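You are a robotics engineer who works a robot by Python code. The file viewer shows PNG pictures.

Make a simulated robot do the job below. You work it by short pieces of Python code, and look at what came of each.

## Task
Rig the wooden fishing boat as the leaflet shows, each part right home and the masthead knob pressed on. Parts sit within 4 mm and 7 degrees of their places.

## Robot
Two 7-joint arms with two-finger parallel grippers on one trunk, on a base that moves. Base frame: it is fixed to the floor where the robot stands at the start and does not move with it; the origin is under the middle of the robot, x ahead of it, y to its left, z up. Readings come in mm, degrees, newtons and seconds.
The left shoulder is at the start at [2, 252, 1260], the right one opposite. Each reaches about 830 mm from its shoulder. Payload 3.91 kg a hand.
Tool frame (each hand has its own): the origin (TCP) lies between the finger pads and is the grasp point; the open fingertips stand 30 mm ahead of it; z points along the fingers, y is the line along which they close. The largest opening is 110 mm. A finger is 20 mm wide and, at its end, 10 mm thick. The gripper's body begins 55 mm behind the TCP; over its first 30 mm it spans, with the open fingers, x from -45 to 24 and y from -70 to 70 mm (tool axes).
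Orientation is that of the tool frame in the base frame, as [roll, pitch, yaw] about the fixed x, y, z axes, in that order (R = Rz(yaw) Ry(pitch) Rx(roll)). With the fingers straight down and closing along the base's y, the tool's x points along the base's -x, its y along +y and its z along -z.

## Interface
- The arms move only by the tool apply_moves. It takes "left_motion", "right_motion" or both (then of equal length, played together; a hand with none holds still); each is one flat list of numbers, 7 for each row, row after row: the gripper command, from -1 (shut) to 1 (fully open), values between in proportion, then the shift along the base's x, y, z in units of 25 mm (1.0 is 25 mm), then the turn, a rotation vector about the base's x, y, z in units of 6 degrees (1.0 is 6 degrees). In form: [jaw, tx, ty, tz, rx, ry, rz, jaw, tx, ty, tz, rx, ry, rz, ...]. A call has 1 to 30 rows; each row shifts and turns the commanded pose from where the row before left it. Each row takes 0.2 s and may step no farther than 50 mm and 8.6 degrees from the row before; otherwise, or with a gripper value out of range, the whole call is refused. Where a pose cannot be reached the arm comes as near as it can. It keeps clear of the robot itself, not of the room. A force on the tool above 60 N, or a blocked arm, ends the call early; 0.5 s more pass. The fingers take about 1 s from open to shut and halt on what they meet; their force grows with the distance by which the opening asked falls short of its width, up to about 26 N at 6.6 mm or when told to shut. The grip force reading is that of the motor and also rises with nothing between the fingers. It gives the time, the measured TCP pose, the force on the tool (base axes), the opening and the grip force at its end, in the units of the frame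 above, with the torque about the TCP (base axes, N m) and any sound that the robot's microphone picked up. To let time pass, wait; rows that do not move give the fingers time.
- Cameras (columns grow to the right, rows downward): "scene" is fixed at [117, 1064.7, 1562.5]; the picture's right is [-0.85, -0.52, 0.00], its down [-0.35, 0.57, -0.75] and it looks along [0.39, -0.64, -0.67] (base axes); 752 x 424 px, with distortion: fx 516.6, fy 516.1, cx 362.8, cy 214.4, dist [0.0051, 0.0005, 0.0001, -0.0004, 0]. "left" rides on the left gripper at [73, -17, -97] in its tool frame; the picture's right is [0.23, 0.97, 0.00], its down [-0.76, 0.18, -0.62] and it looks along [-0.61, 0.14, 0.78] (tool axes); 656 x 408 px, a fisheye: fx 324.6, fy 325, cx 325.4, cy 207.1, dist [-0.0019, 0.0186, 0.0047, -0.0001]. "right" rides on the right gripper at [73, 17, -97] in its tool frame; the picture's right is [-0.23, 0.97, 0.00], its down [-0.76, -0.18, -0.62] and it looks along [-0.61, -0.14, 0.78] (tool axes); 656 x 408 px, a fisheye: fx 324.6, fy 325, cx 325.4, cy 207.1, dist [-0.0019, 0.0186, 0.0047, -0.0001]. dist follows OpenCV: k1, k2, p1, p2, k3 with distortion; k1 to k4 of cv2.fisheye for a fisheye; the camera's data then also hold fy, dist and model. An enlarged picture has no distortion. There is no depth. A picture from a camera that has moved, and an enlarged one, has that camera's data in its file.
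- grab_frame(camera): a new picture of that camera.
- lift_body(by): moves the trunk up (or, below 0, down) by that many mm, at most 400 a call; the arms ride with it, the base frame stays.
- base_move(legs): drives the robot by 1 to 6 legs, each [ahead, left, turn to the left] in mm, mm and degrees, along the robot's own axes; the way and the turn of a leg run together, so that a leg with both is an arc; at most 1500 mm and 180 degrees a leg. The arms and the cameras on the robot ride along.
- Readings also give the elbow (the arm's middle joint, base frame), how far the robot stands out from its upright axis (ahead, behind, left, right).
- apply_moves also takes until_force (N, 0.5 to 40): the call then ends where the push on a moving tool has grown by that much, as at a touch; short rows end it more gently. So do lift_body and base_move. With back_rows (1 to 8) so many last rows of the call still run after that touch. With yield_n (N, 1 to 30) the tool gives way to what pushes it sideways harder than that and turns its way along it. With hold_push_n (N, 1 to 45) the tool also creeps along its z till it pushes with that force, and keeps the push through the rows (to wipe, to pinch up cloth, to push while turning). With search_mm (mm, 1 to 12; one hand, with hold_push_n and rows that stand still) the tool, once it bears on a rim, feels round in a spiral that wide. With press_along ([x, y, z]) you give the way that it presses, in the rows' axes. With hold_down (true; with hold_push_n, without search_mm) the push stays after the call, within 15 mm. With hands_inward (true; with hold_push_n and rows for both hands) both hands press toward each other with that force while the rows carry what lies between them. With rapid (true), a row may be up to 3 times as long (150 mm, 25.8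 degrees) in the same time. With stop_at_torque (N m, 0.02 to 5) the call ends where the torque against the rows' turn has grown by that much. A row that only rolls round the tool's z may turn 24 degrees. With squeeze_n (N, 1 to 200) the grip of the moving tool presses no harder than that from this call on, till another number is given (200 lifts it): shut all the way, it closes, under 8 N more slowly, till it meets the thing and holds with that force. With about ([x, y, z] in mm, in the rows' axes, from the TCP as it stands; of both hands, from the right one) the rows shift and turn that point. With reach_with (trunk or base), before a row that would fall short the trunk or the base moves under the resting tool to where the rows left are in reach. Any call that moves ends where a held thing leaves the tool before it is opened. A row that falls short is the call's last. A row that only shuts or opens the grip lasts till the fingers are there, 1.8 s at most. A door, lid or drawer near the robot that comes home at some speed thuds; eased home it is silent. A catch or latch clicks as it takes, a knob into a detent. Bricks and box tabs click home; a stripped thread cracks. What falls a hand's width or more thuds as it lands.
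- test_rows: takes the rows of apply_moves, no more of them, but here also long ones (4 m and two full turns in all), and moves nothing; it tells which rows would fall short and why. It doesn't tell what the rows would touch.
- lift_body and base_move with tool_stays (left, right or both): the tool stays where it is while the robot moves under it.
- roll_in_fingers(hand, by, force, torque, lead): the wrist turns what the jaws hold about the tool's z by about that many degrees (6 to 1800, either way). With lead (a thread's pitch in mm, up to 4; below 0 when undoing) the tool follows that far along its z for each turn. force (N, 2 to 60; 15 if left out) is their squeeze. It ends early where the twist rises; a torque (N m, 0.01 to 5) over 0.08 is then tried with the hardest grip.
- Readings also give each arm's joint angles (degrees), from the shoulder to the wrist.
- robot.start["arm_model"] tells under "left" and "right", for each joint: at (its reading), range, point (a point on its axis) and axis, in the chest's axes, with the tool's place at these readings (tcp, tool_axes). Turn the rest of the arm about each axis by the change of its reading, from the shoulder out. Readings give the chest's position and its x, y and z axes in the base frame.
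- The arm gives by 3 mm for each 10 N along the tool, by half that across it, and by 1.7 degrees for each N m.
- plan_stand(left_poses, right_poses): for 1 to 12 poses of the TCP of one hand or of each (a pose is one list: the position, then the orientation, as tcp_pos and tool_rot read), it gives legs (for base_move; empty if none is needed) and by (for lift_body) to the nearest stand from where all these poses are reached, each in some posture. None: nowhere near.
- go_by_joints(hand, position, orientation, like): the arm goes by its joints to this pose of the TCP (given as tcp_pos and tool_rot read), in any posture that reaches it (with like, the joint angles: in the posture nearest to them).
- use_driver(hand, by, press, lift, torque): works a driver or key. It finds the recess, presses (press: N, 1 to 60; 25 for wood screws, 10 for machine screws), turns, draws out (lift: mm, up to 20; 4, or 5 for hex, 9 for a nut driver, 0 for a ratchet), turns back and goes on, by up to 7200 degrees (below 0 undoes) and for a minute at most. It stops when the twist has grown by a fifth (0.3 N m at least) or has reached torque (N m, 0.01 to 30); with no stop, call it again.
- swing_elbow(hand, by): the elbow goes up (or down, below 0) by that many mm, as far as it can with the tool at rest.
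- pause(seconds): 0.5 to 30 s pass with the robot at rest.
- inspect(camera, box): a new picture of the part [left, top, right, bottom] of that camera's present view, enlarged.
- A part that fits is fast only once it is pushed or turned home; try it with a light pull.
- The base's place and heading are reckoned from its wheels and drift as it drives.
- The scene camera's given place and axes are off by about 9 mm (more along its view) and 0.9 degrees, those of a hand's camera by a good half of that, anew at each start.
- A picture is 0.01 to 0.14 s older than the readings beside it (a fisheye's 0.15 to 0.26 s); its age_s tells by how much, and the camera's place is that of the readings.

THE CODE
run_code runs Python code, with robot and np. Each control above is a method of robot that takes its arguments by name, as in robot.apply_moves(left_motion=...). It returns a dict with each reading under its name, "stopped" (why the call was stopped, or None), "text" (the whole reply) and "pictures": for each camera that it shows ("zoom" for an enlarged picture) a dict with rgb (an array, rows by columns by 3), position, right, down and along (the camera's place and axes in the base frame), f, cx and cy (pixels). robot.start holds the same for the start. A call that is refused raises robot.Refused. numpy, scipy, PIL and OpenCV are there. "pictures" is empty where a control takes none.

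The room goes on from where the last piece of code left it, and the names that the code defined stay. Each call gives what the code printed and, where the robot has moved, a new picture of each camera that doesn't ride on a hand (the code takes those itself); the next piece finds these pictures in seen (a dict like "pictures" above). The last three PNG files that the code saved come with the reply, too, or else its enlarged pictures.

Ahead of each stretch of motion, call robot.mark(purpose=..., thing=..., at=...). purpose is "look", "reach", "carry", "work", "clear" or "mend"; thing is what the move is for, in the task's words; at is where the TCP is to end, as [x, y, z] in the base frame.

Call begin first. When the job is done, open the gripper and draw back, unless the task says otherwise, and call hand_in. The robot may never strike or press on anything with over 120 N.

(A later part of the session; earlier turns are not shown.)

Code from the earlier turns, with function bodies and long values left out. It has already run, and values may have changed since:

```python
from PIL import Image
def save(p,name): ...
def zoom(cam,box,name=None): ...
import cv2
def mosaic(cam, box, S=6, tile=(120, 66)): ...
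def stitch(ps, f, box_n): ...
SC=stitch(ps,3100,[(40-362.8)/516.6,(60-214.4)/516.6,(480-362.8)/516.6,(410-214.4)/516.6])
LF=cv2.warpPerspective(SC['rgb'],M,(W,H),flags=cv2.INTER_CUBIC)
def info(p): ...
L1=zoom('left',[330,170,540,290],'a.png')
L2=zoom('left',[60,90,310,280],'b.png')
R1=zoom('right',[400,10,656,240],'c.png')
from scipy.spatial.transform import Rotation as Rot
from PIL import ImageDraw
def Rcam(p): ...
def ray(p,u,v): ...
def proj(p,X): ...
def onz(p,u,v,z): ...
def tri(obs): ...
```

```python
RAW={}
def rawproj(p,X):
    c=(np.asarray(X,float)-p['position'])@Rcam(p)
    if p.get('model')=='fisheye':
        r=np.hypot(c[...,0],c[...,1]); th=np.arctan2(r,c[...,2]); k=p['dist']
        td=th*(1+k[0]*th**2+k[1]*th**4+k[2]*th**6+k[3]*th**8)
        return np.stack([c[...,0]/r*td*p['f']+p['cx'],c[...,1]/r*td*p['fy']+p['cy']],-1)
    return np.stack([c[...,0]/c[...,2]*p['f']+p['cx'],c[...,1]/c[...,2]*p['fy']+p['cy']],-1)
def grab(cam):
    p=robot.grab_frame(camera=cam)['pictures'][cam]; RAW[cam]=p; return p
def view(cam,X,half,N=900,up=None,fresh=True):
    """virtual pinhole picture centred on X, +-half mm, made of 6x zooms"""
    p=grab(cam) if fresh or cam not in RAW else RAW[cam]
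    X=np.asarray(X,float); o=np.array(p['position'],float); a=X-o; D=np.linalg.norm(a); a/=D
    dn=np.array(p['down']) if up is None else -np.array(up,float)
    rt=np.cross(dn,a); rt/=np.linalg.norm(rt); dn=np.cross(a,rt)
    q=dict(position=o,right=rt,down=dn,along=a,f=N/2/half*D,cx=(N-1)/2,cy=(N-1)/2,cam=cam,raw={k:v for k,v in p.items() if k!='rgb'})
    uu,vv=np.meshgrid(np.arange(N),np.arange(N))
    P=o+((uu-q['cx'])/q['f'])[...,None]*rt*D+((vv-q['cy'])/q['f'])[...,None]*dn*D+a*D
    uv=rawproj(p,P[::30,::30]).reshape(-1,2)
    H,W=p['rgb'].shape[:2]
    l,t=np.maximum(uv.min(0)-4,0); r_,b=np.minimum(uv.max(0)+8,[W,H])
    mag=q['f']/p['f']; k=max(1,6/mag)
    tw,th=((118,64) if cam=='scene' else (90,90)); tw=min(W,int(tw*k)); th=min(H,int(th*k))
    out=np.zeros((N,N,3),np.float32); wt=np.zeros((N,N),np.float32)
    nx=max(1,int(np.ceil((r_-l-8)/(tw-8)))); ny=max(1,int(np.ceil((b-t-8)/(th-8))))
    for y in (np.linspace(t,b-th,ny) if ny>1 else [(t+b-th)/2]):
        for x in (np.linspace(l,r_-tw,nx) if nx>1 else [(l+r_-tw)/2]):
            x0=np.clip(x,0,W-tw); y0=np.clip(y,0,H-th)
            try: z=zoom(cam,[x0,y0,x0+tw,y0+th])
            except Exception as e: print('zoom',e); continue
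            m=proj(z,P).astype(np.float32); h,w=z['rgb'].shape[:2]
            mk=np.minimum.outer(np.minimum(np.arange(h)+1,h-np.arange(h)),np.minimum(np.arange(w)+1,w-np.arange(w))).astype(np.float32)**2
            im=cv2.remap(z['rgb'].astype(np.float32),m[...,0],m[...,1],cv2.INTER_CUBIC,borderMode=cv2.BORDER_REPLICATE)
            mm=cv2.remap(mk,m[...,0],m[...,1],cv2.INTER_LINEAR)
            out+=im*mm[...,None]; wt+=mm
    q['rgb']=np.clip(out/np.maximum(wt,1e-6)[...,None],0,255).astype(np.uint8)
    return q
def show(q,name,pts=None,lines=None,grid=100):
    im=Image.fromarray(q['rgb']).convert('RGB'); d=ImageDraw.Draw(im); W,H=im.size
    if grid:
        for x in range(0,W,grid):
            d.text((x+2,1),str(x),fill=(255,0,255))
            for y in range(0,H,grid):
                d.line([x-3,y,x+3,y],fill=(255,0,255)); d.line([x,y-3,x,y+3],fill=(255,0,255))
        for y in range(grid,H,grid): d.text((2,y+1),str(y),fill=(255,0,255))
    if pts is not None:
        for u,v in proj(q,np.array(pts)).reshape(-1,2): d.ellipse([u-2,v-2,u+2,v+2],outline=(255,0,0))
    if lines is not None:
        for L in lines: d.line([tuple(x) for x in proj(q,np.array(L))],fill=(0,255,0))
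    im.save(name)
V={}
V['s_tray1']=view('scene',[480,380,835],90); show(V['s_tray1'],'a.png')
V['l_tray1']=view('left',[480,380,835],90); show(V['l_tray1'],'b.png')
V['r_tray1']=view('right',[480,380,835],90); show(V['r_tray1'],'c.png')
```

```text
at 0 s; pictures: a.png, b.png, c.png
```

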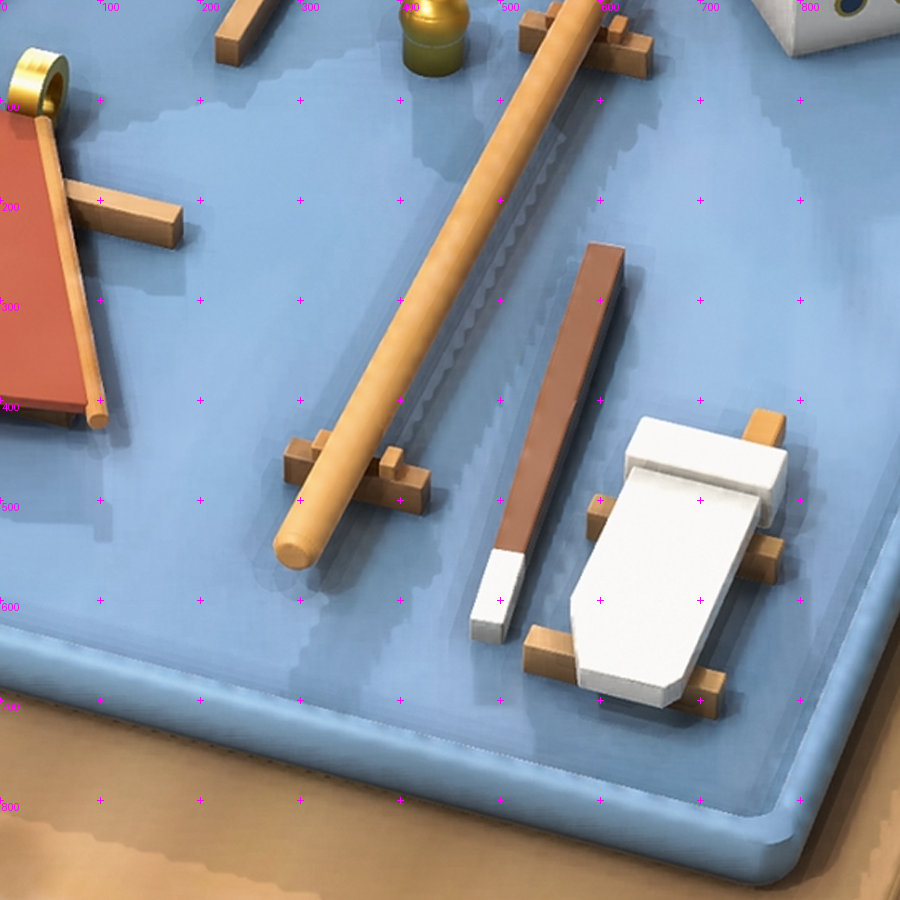

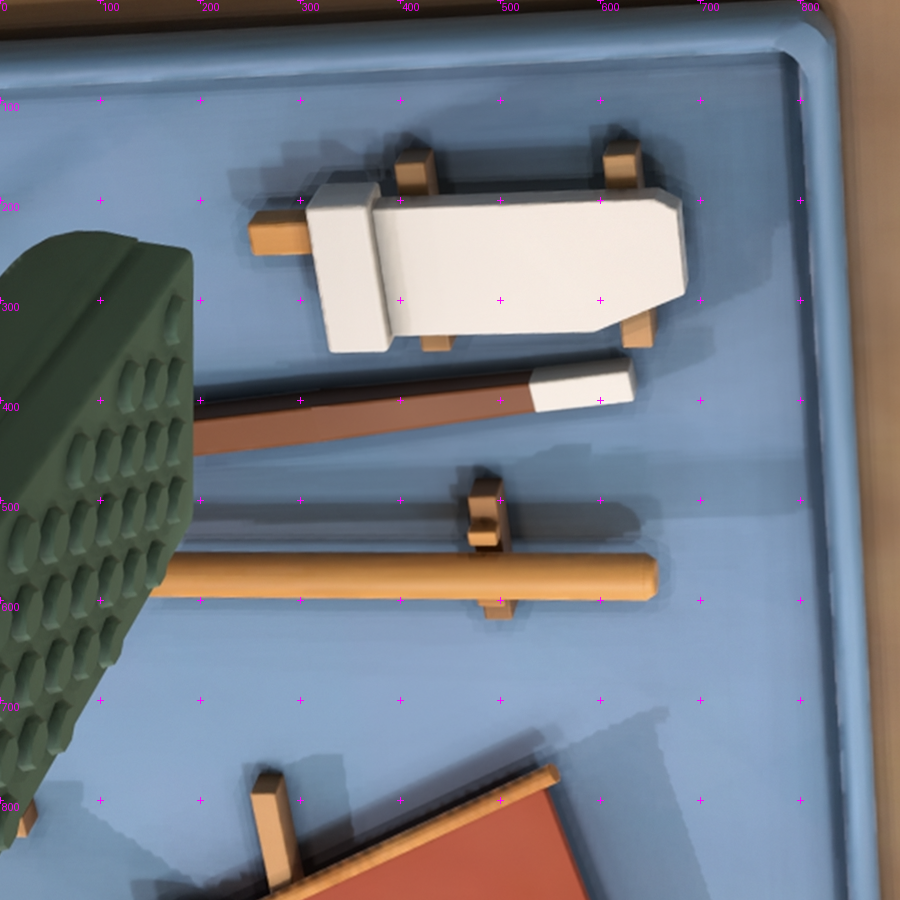

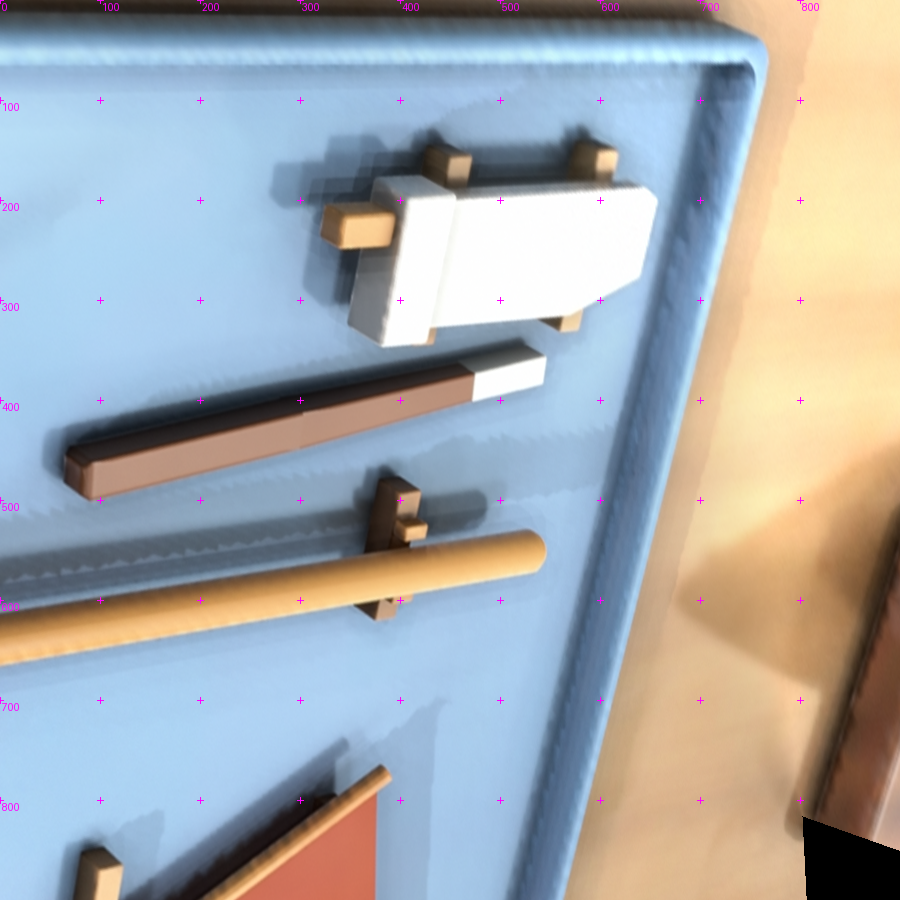

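```python
c=[500,190,840]
V['s_tray2']=view('scene',c,90); show(V['s_tray2'],'a.png')
V['l_tray2']=view('left',c,90); show(V['l_tray2'],'b.png')
V['r_tray2']=view('right',c,90); show(V['r_tray2'],'c.png')
```

```text
at 0 s; pictures: a.png, b.png, c.png
```

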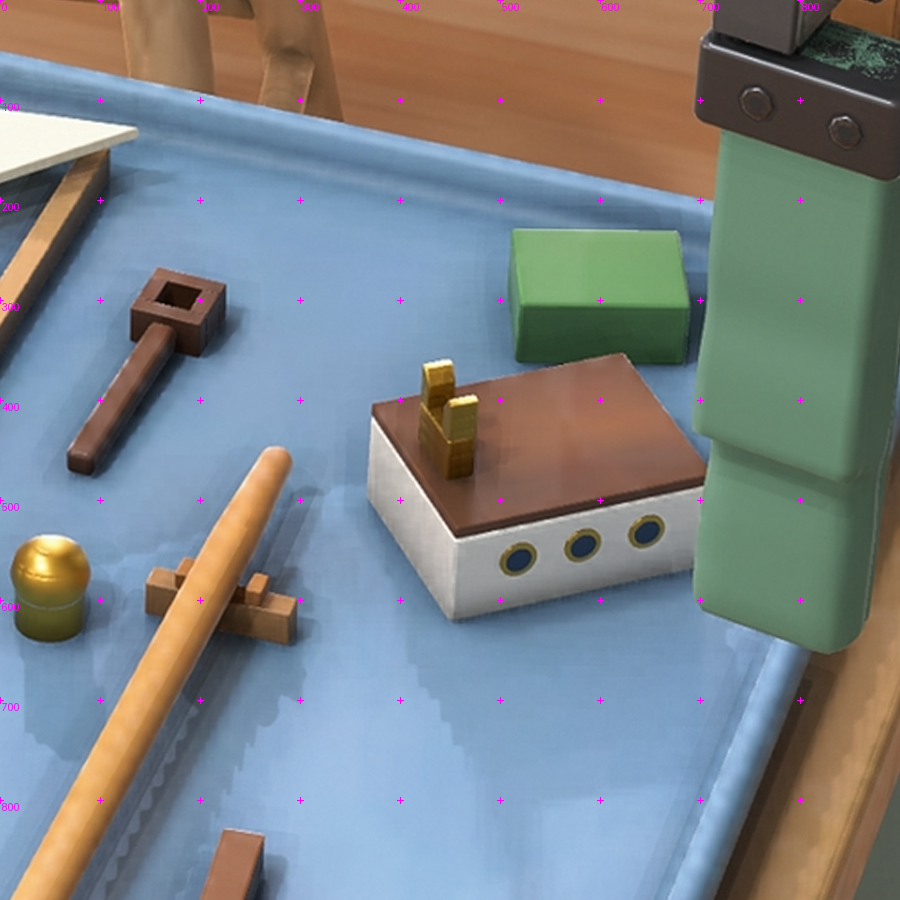

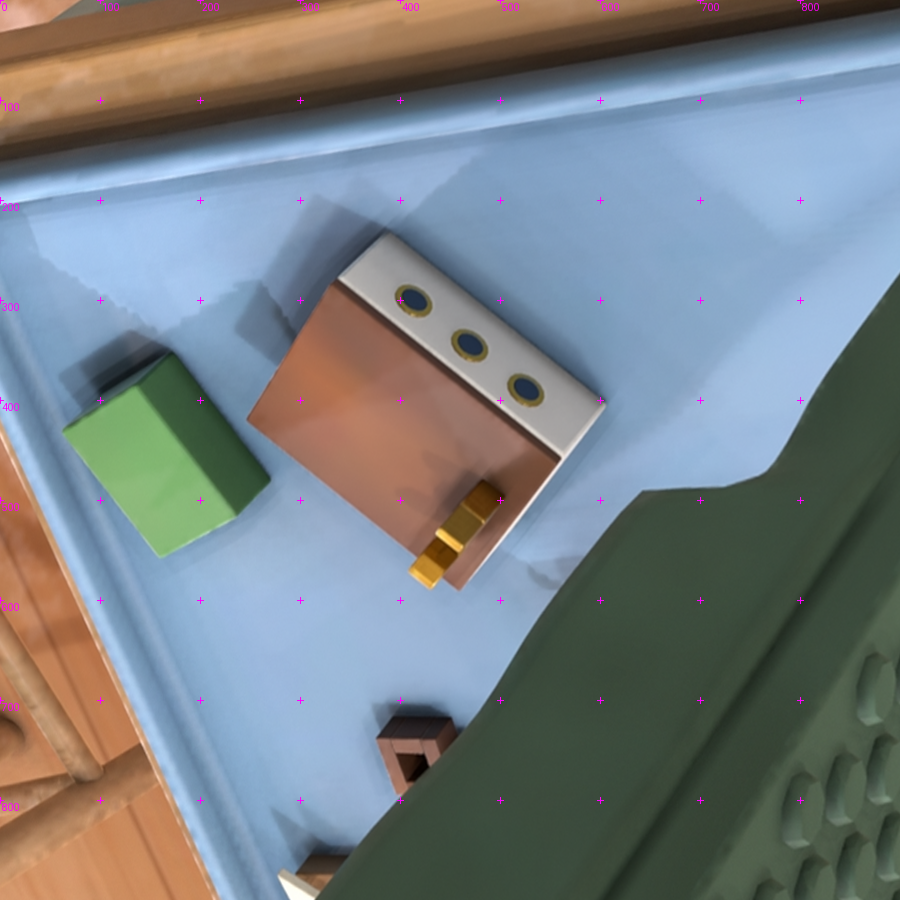

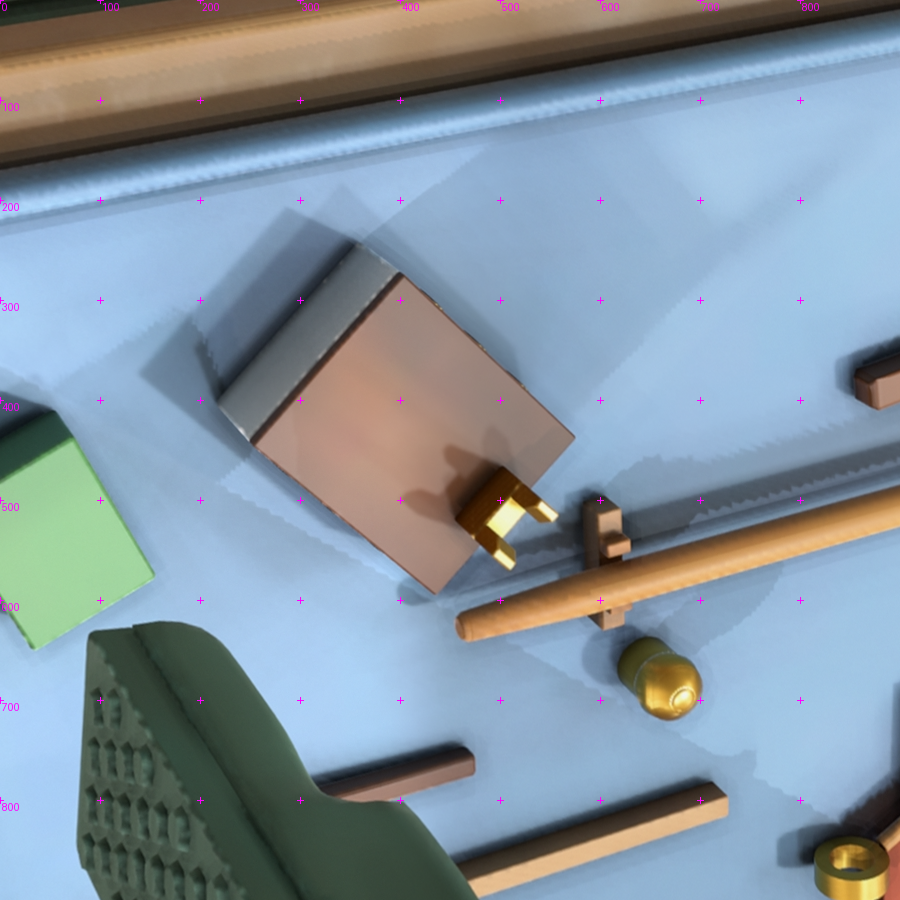

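```python
c=[635,370,835]
V['s_main']=view('scene',c,100); show(V['s_main'],'a.png')
V['l_main']=view('left',c,100); show(V['l_main'],'b.png')
V['r_main']=view('right',c,100); show(V['r_main'],'c.png')
```

```text
at 0 s; pictures: a.png, b.png, c.png
```

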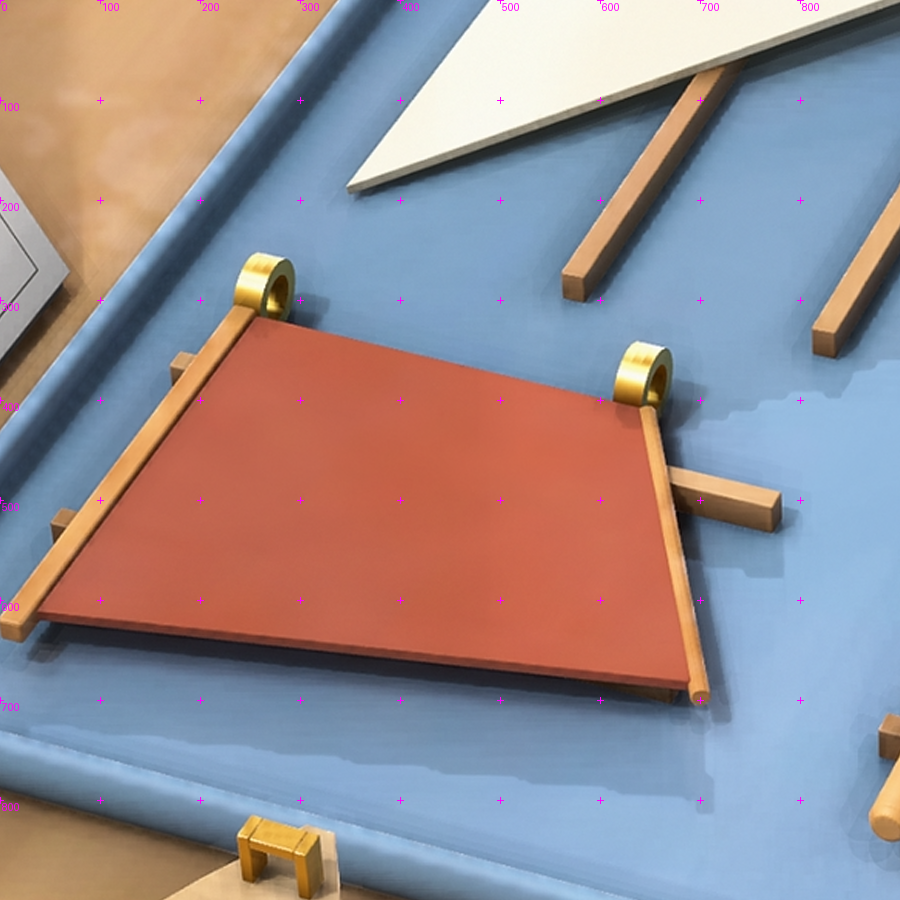

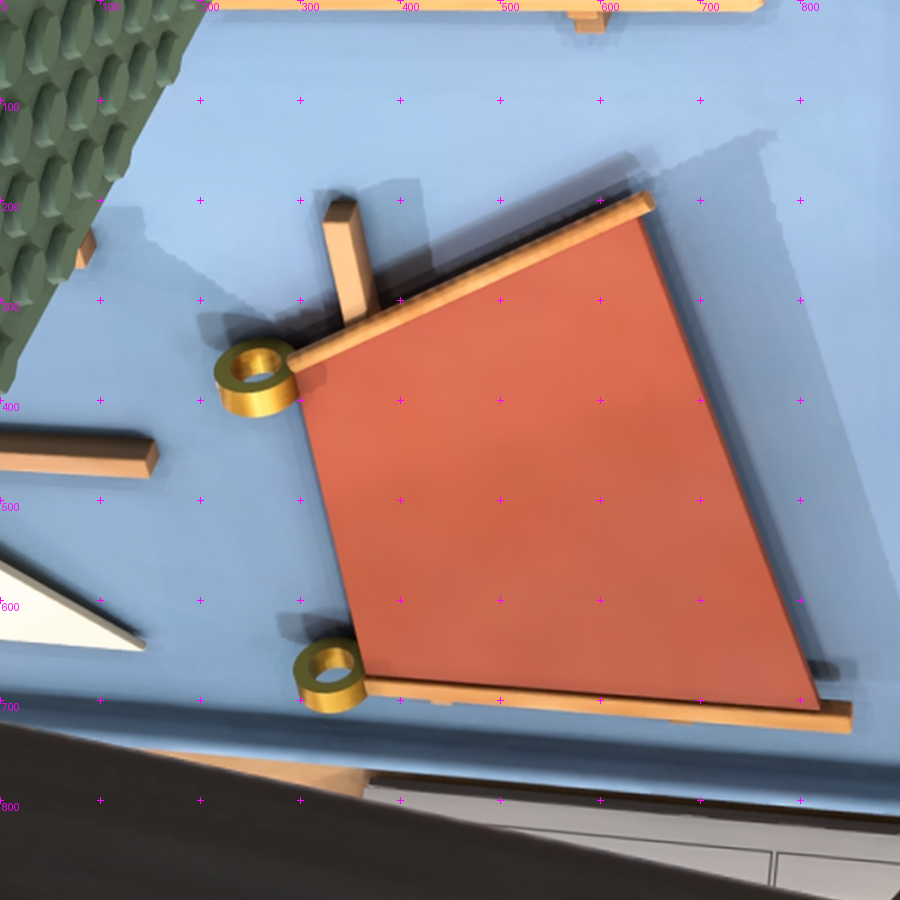

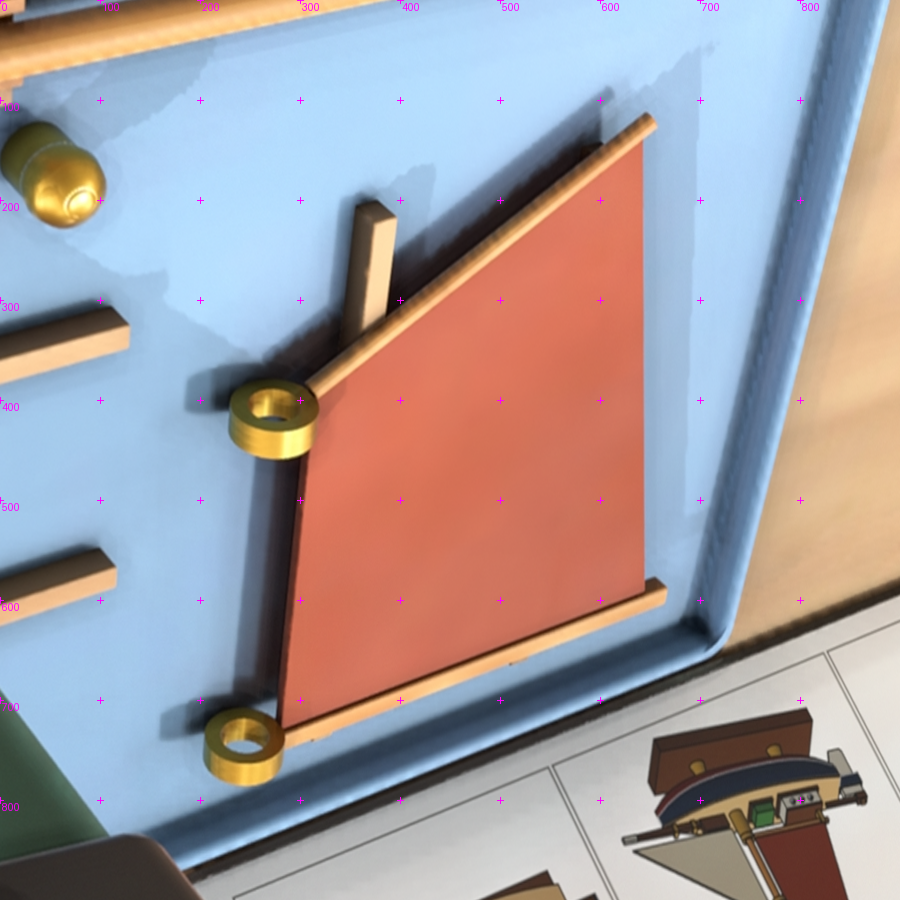

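```python
c=[525,620,935]
V['s_bow']=view('scene',c,75); show(V['s_bow'],'a.png')
V['l_bow']=view('left',c,90); show(V['l_bow'],'b.png')
V['s_jib']=view('scene',[640,190,835],110); show(V['s_jib'],'c.png')
```

```text
at 0 s; pictures: a.png, b.png, c.png
```

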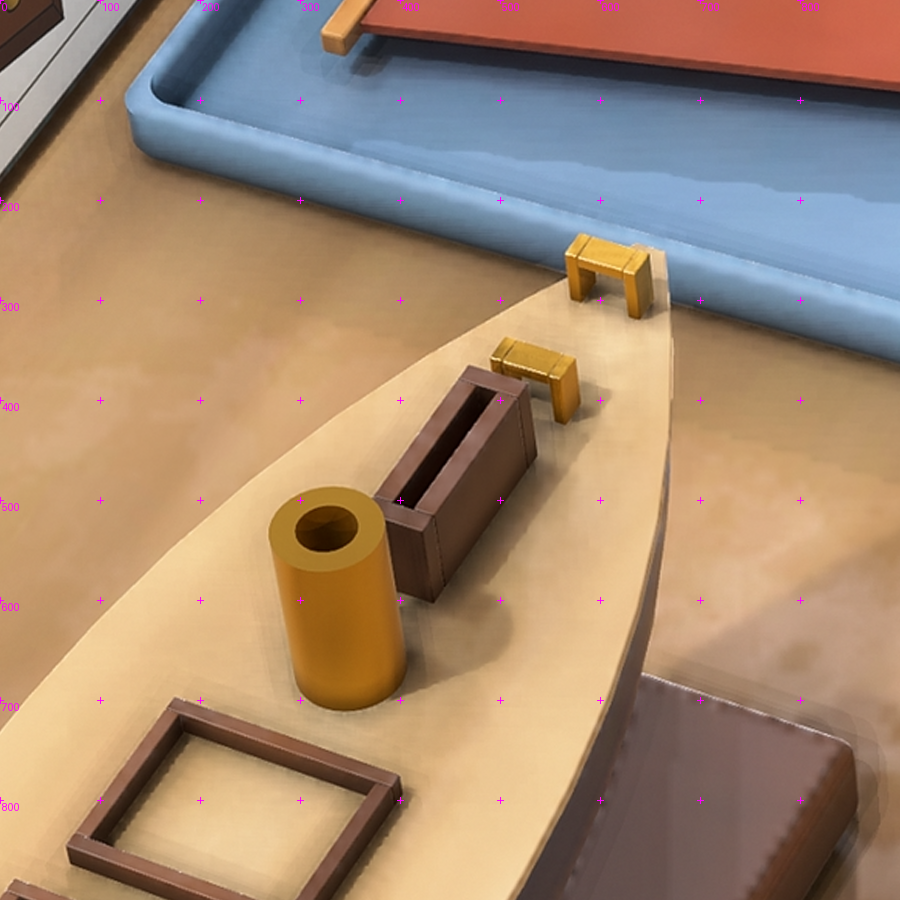

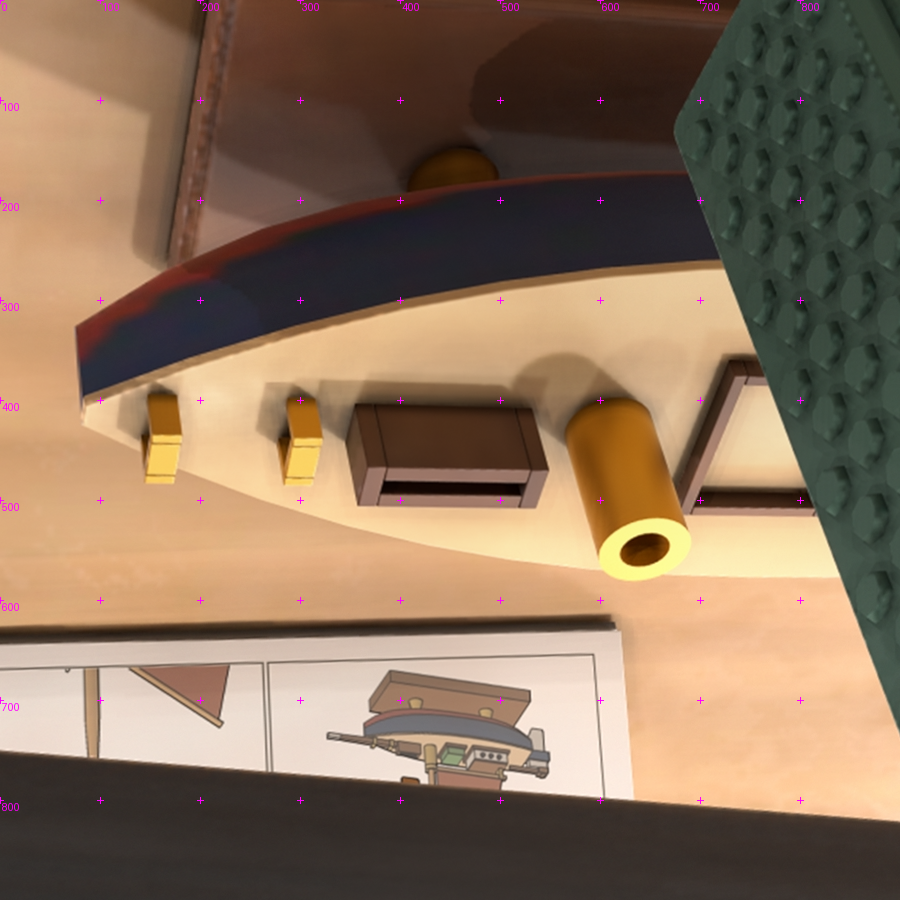

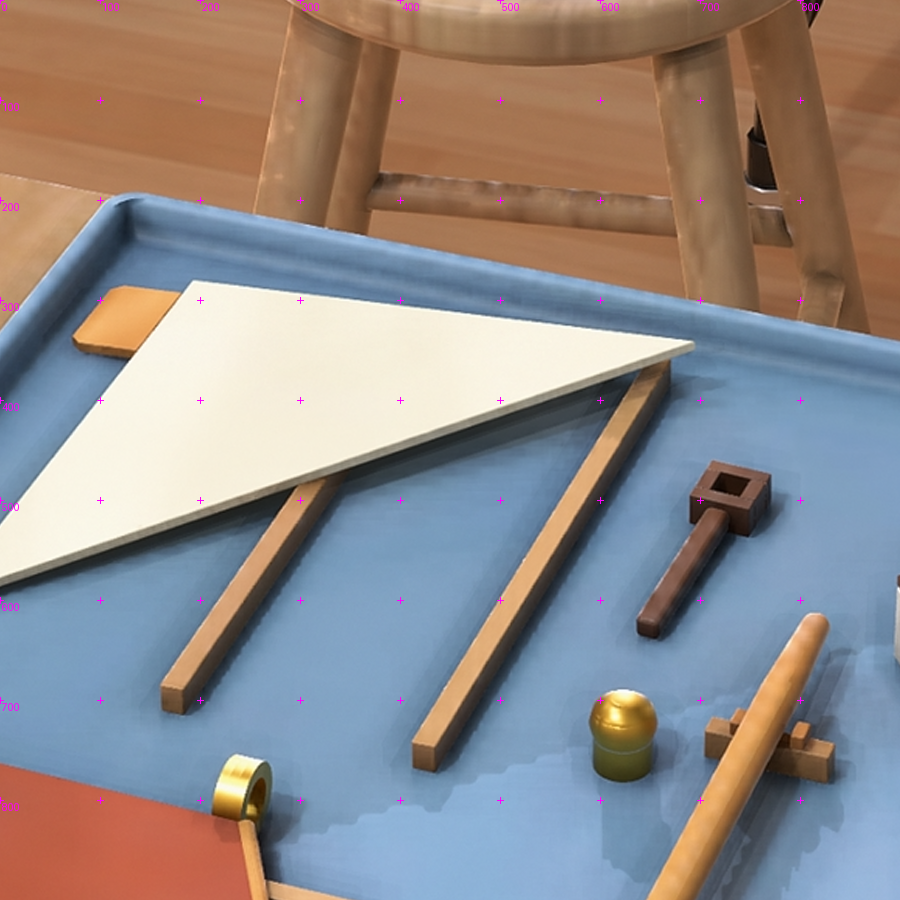

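```python
c=[500,790,925]
V['s_stern']=view('scene',c,90); show(V['s_stern'],'a.png')
V['l_stern']=view('left',c,90); show(V['l_stern'],'b.png')
V['r_jib']=view('right',[640,190,835],110); show(V['r_jib'],'c.png')
```

```text
at 0 s; pictures: a.png, b.png, c.png
```

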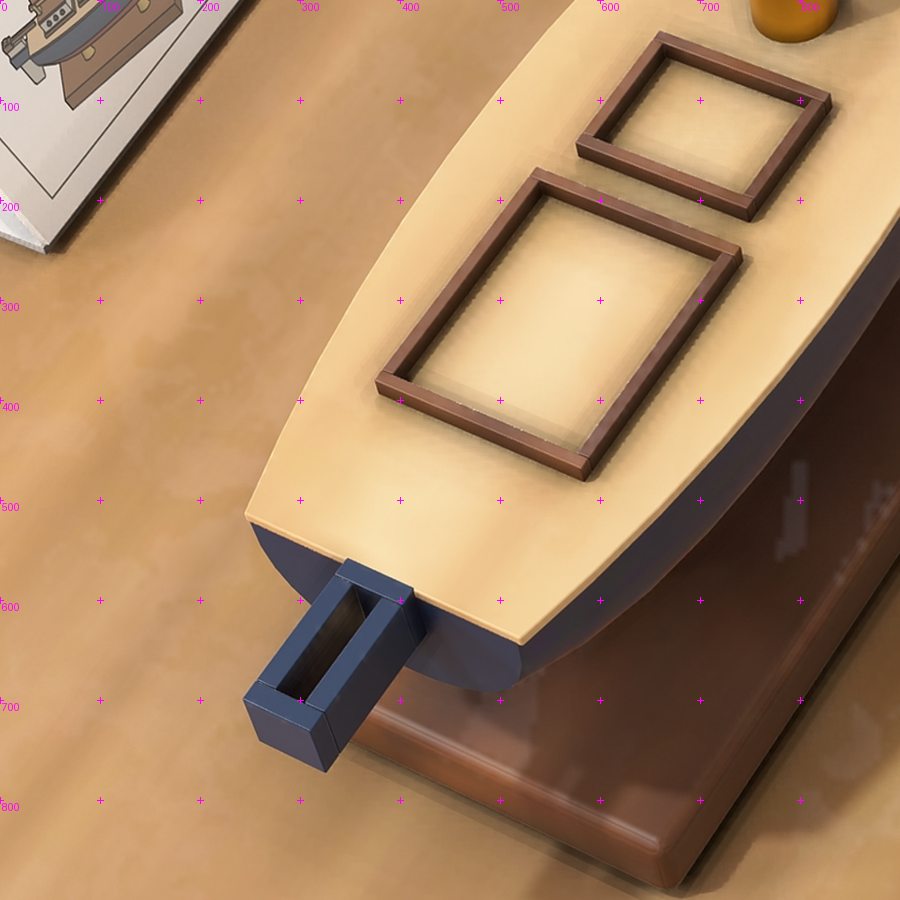

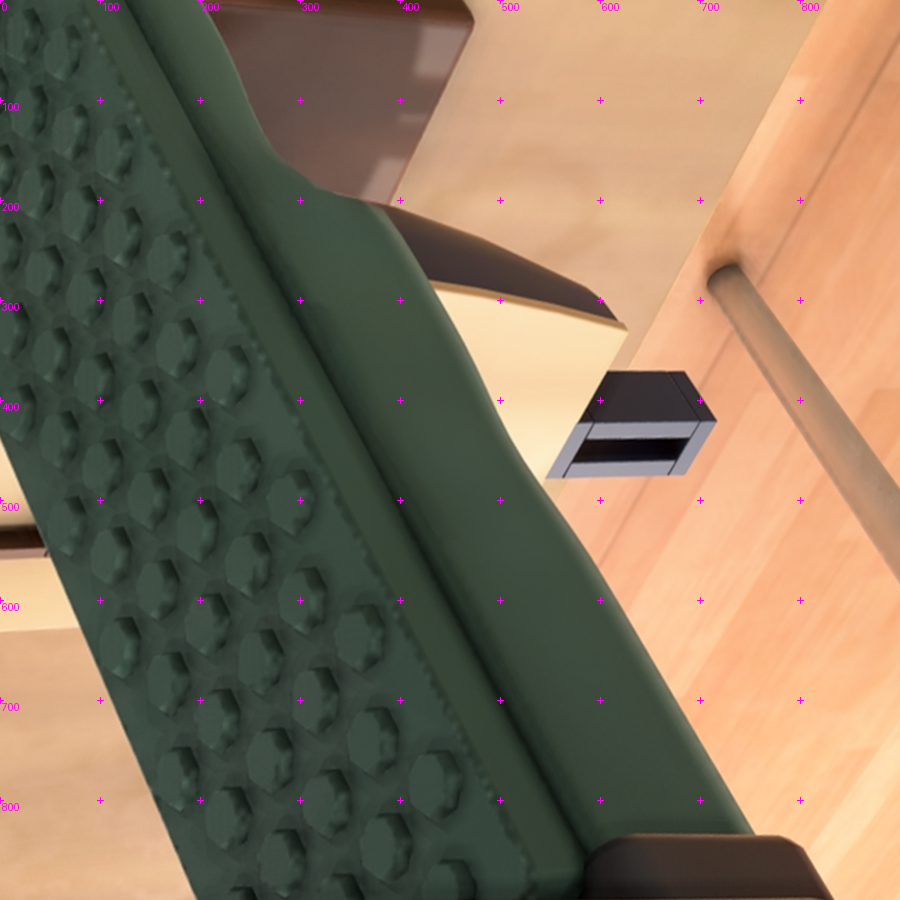

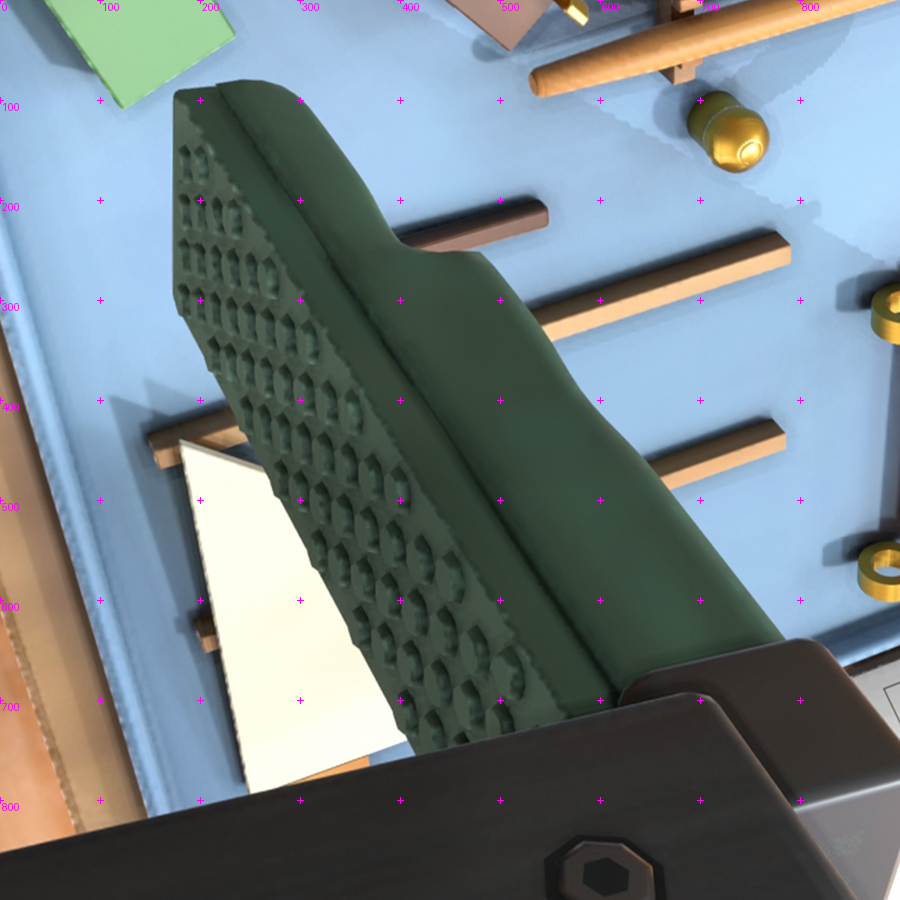

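```python
ST=robot.start
def TR(s,h): return Rot.from_euler('xyz',s[h+'_tool_rot'],degrees=True).as_matrix(), np.array(s[h+'_tcp_pos'],float)
def t2b(s,h,x): R,p=TR(s,h); return np.asarray(x,float)@R.T+p
def b2t(s,h,X): R,p=TR(s,h); return (np.asarray(X,float)-p)@R
def tips(s,h):
    w=s[h+'_gripper_width']/2
    return [t2b(s,h,[[-10,sg*w,-20],[-10,sg*w,30],[10,sg*w,30],[10,sg*w,-20],[10,sg*w,30],[10,sg*(w+10),30],[-10,sg*(w+10),30],[-10,sg*w,30]]) for sg in (1,-1)]
V['l_f']=view('left',t2b(ST,'left',[0,0,20]),85,N=1300); show(V['l_f'],'a.png',lines=tips(ST,'left'))
V['r_f']=view('right',t2b(ST,'right',[0,0,20]),85,N=1300); show(V['r_f'],'b.png',lines=tips(ST,'right'))
V['s_f']=view('scene',(t2b(ST,'right',[0,0,20])*0.4+0.6*t2b(ST,'left',[0,0,20])),110,N=1100); show(V['s_f'],'c.png',lines=tips(ST,'right')+tips(ST,'left'))
```

```text
at 0 s; pictures: a.png, b.png, c.png
```

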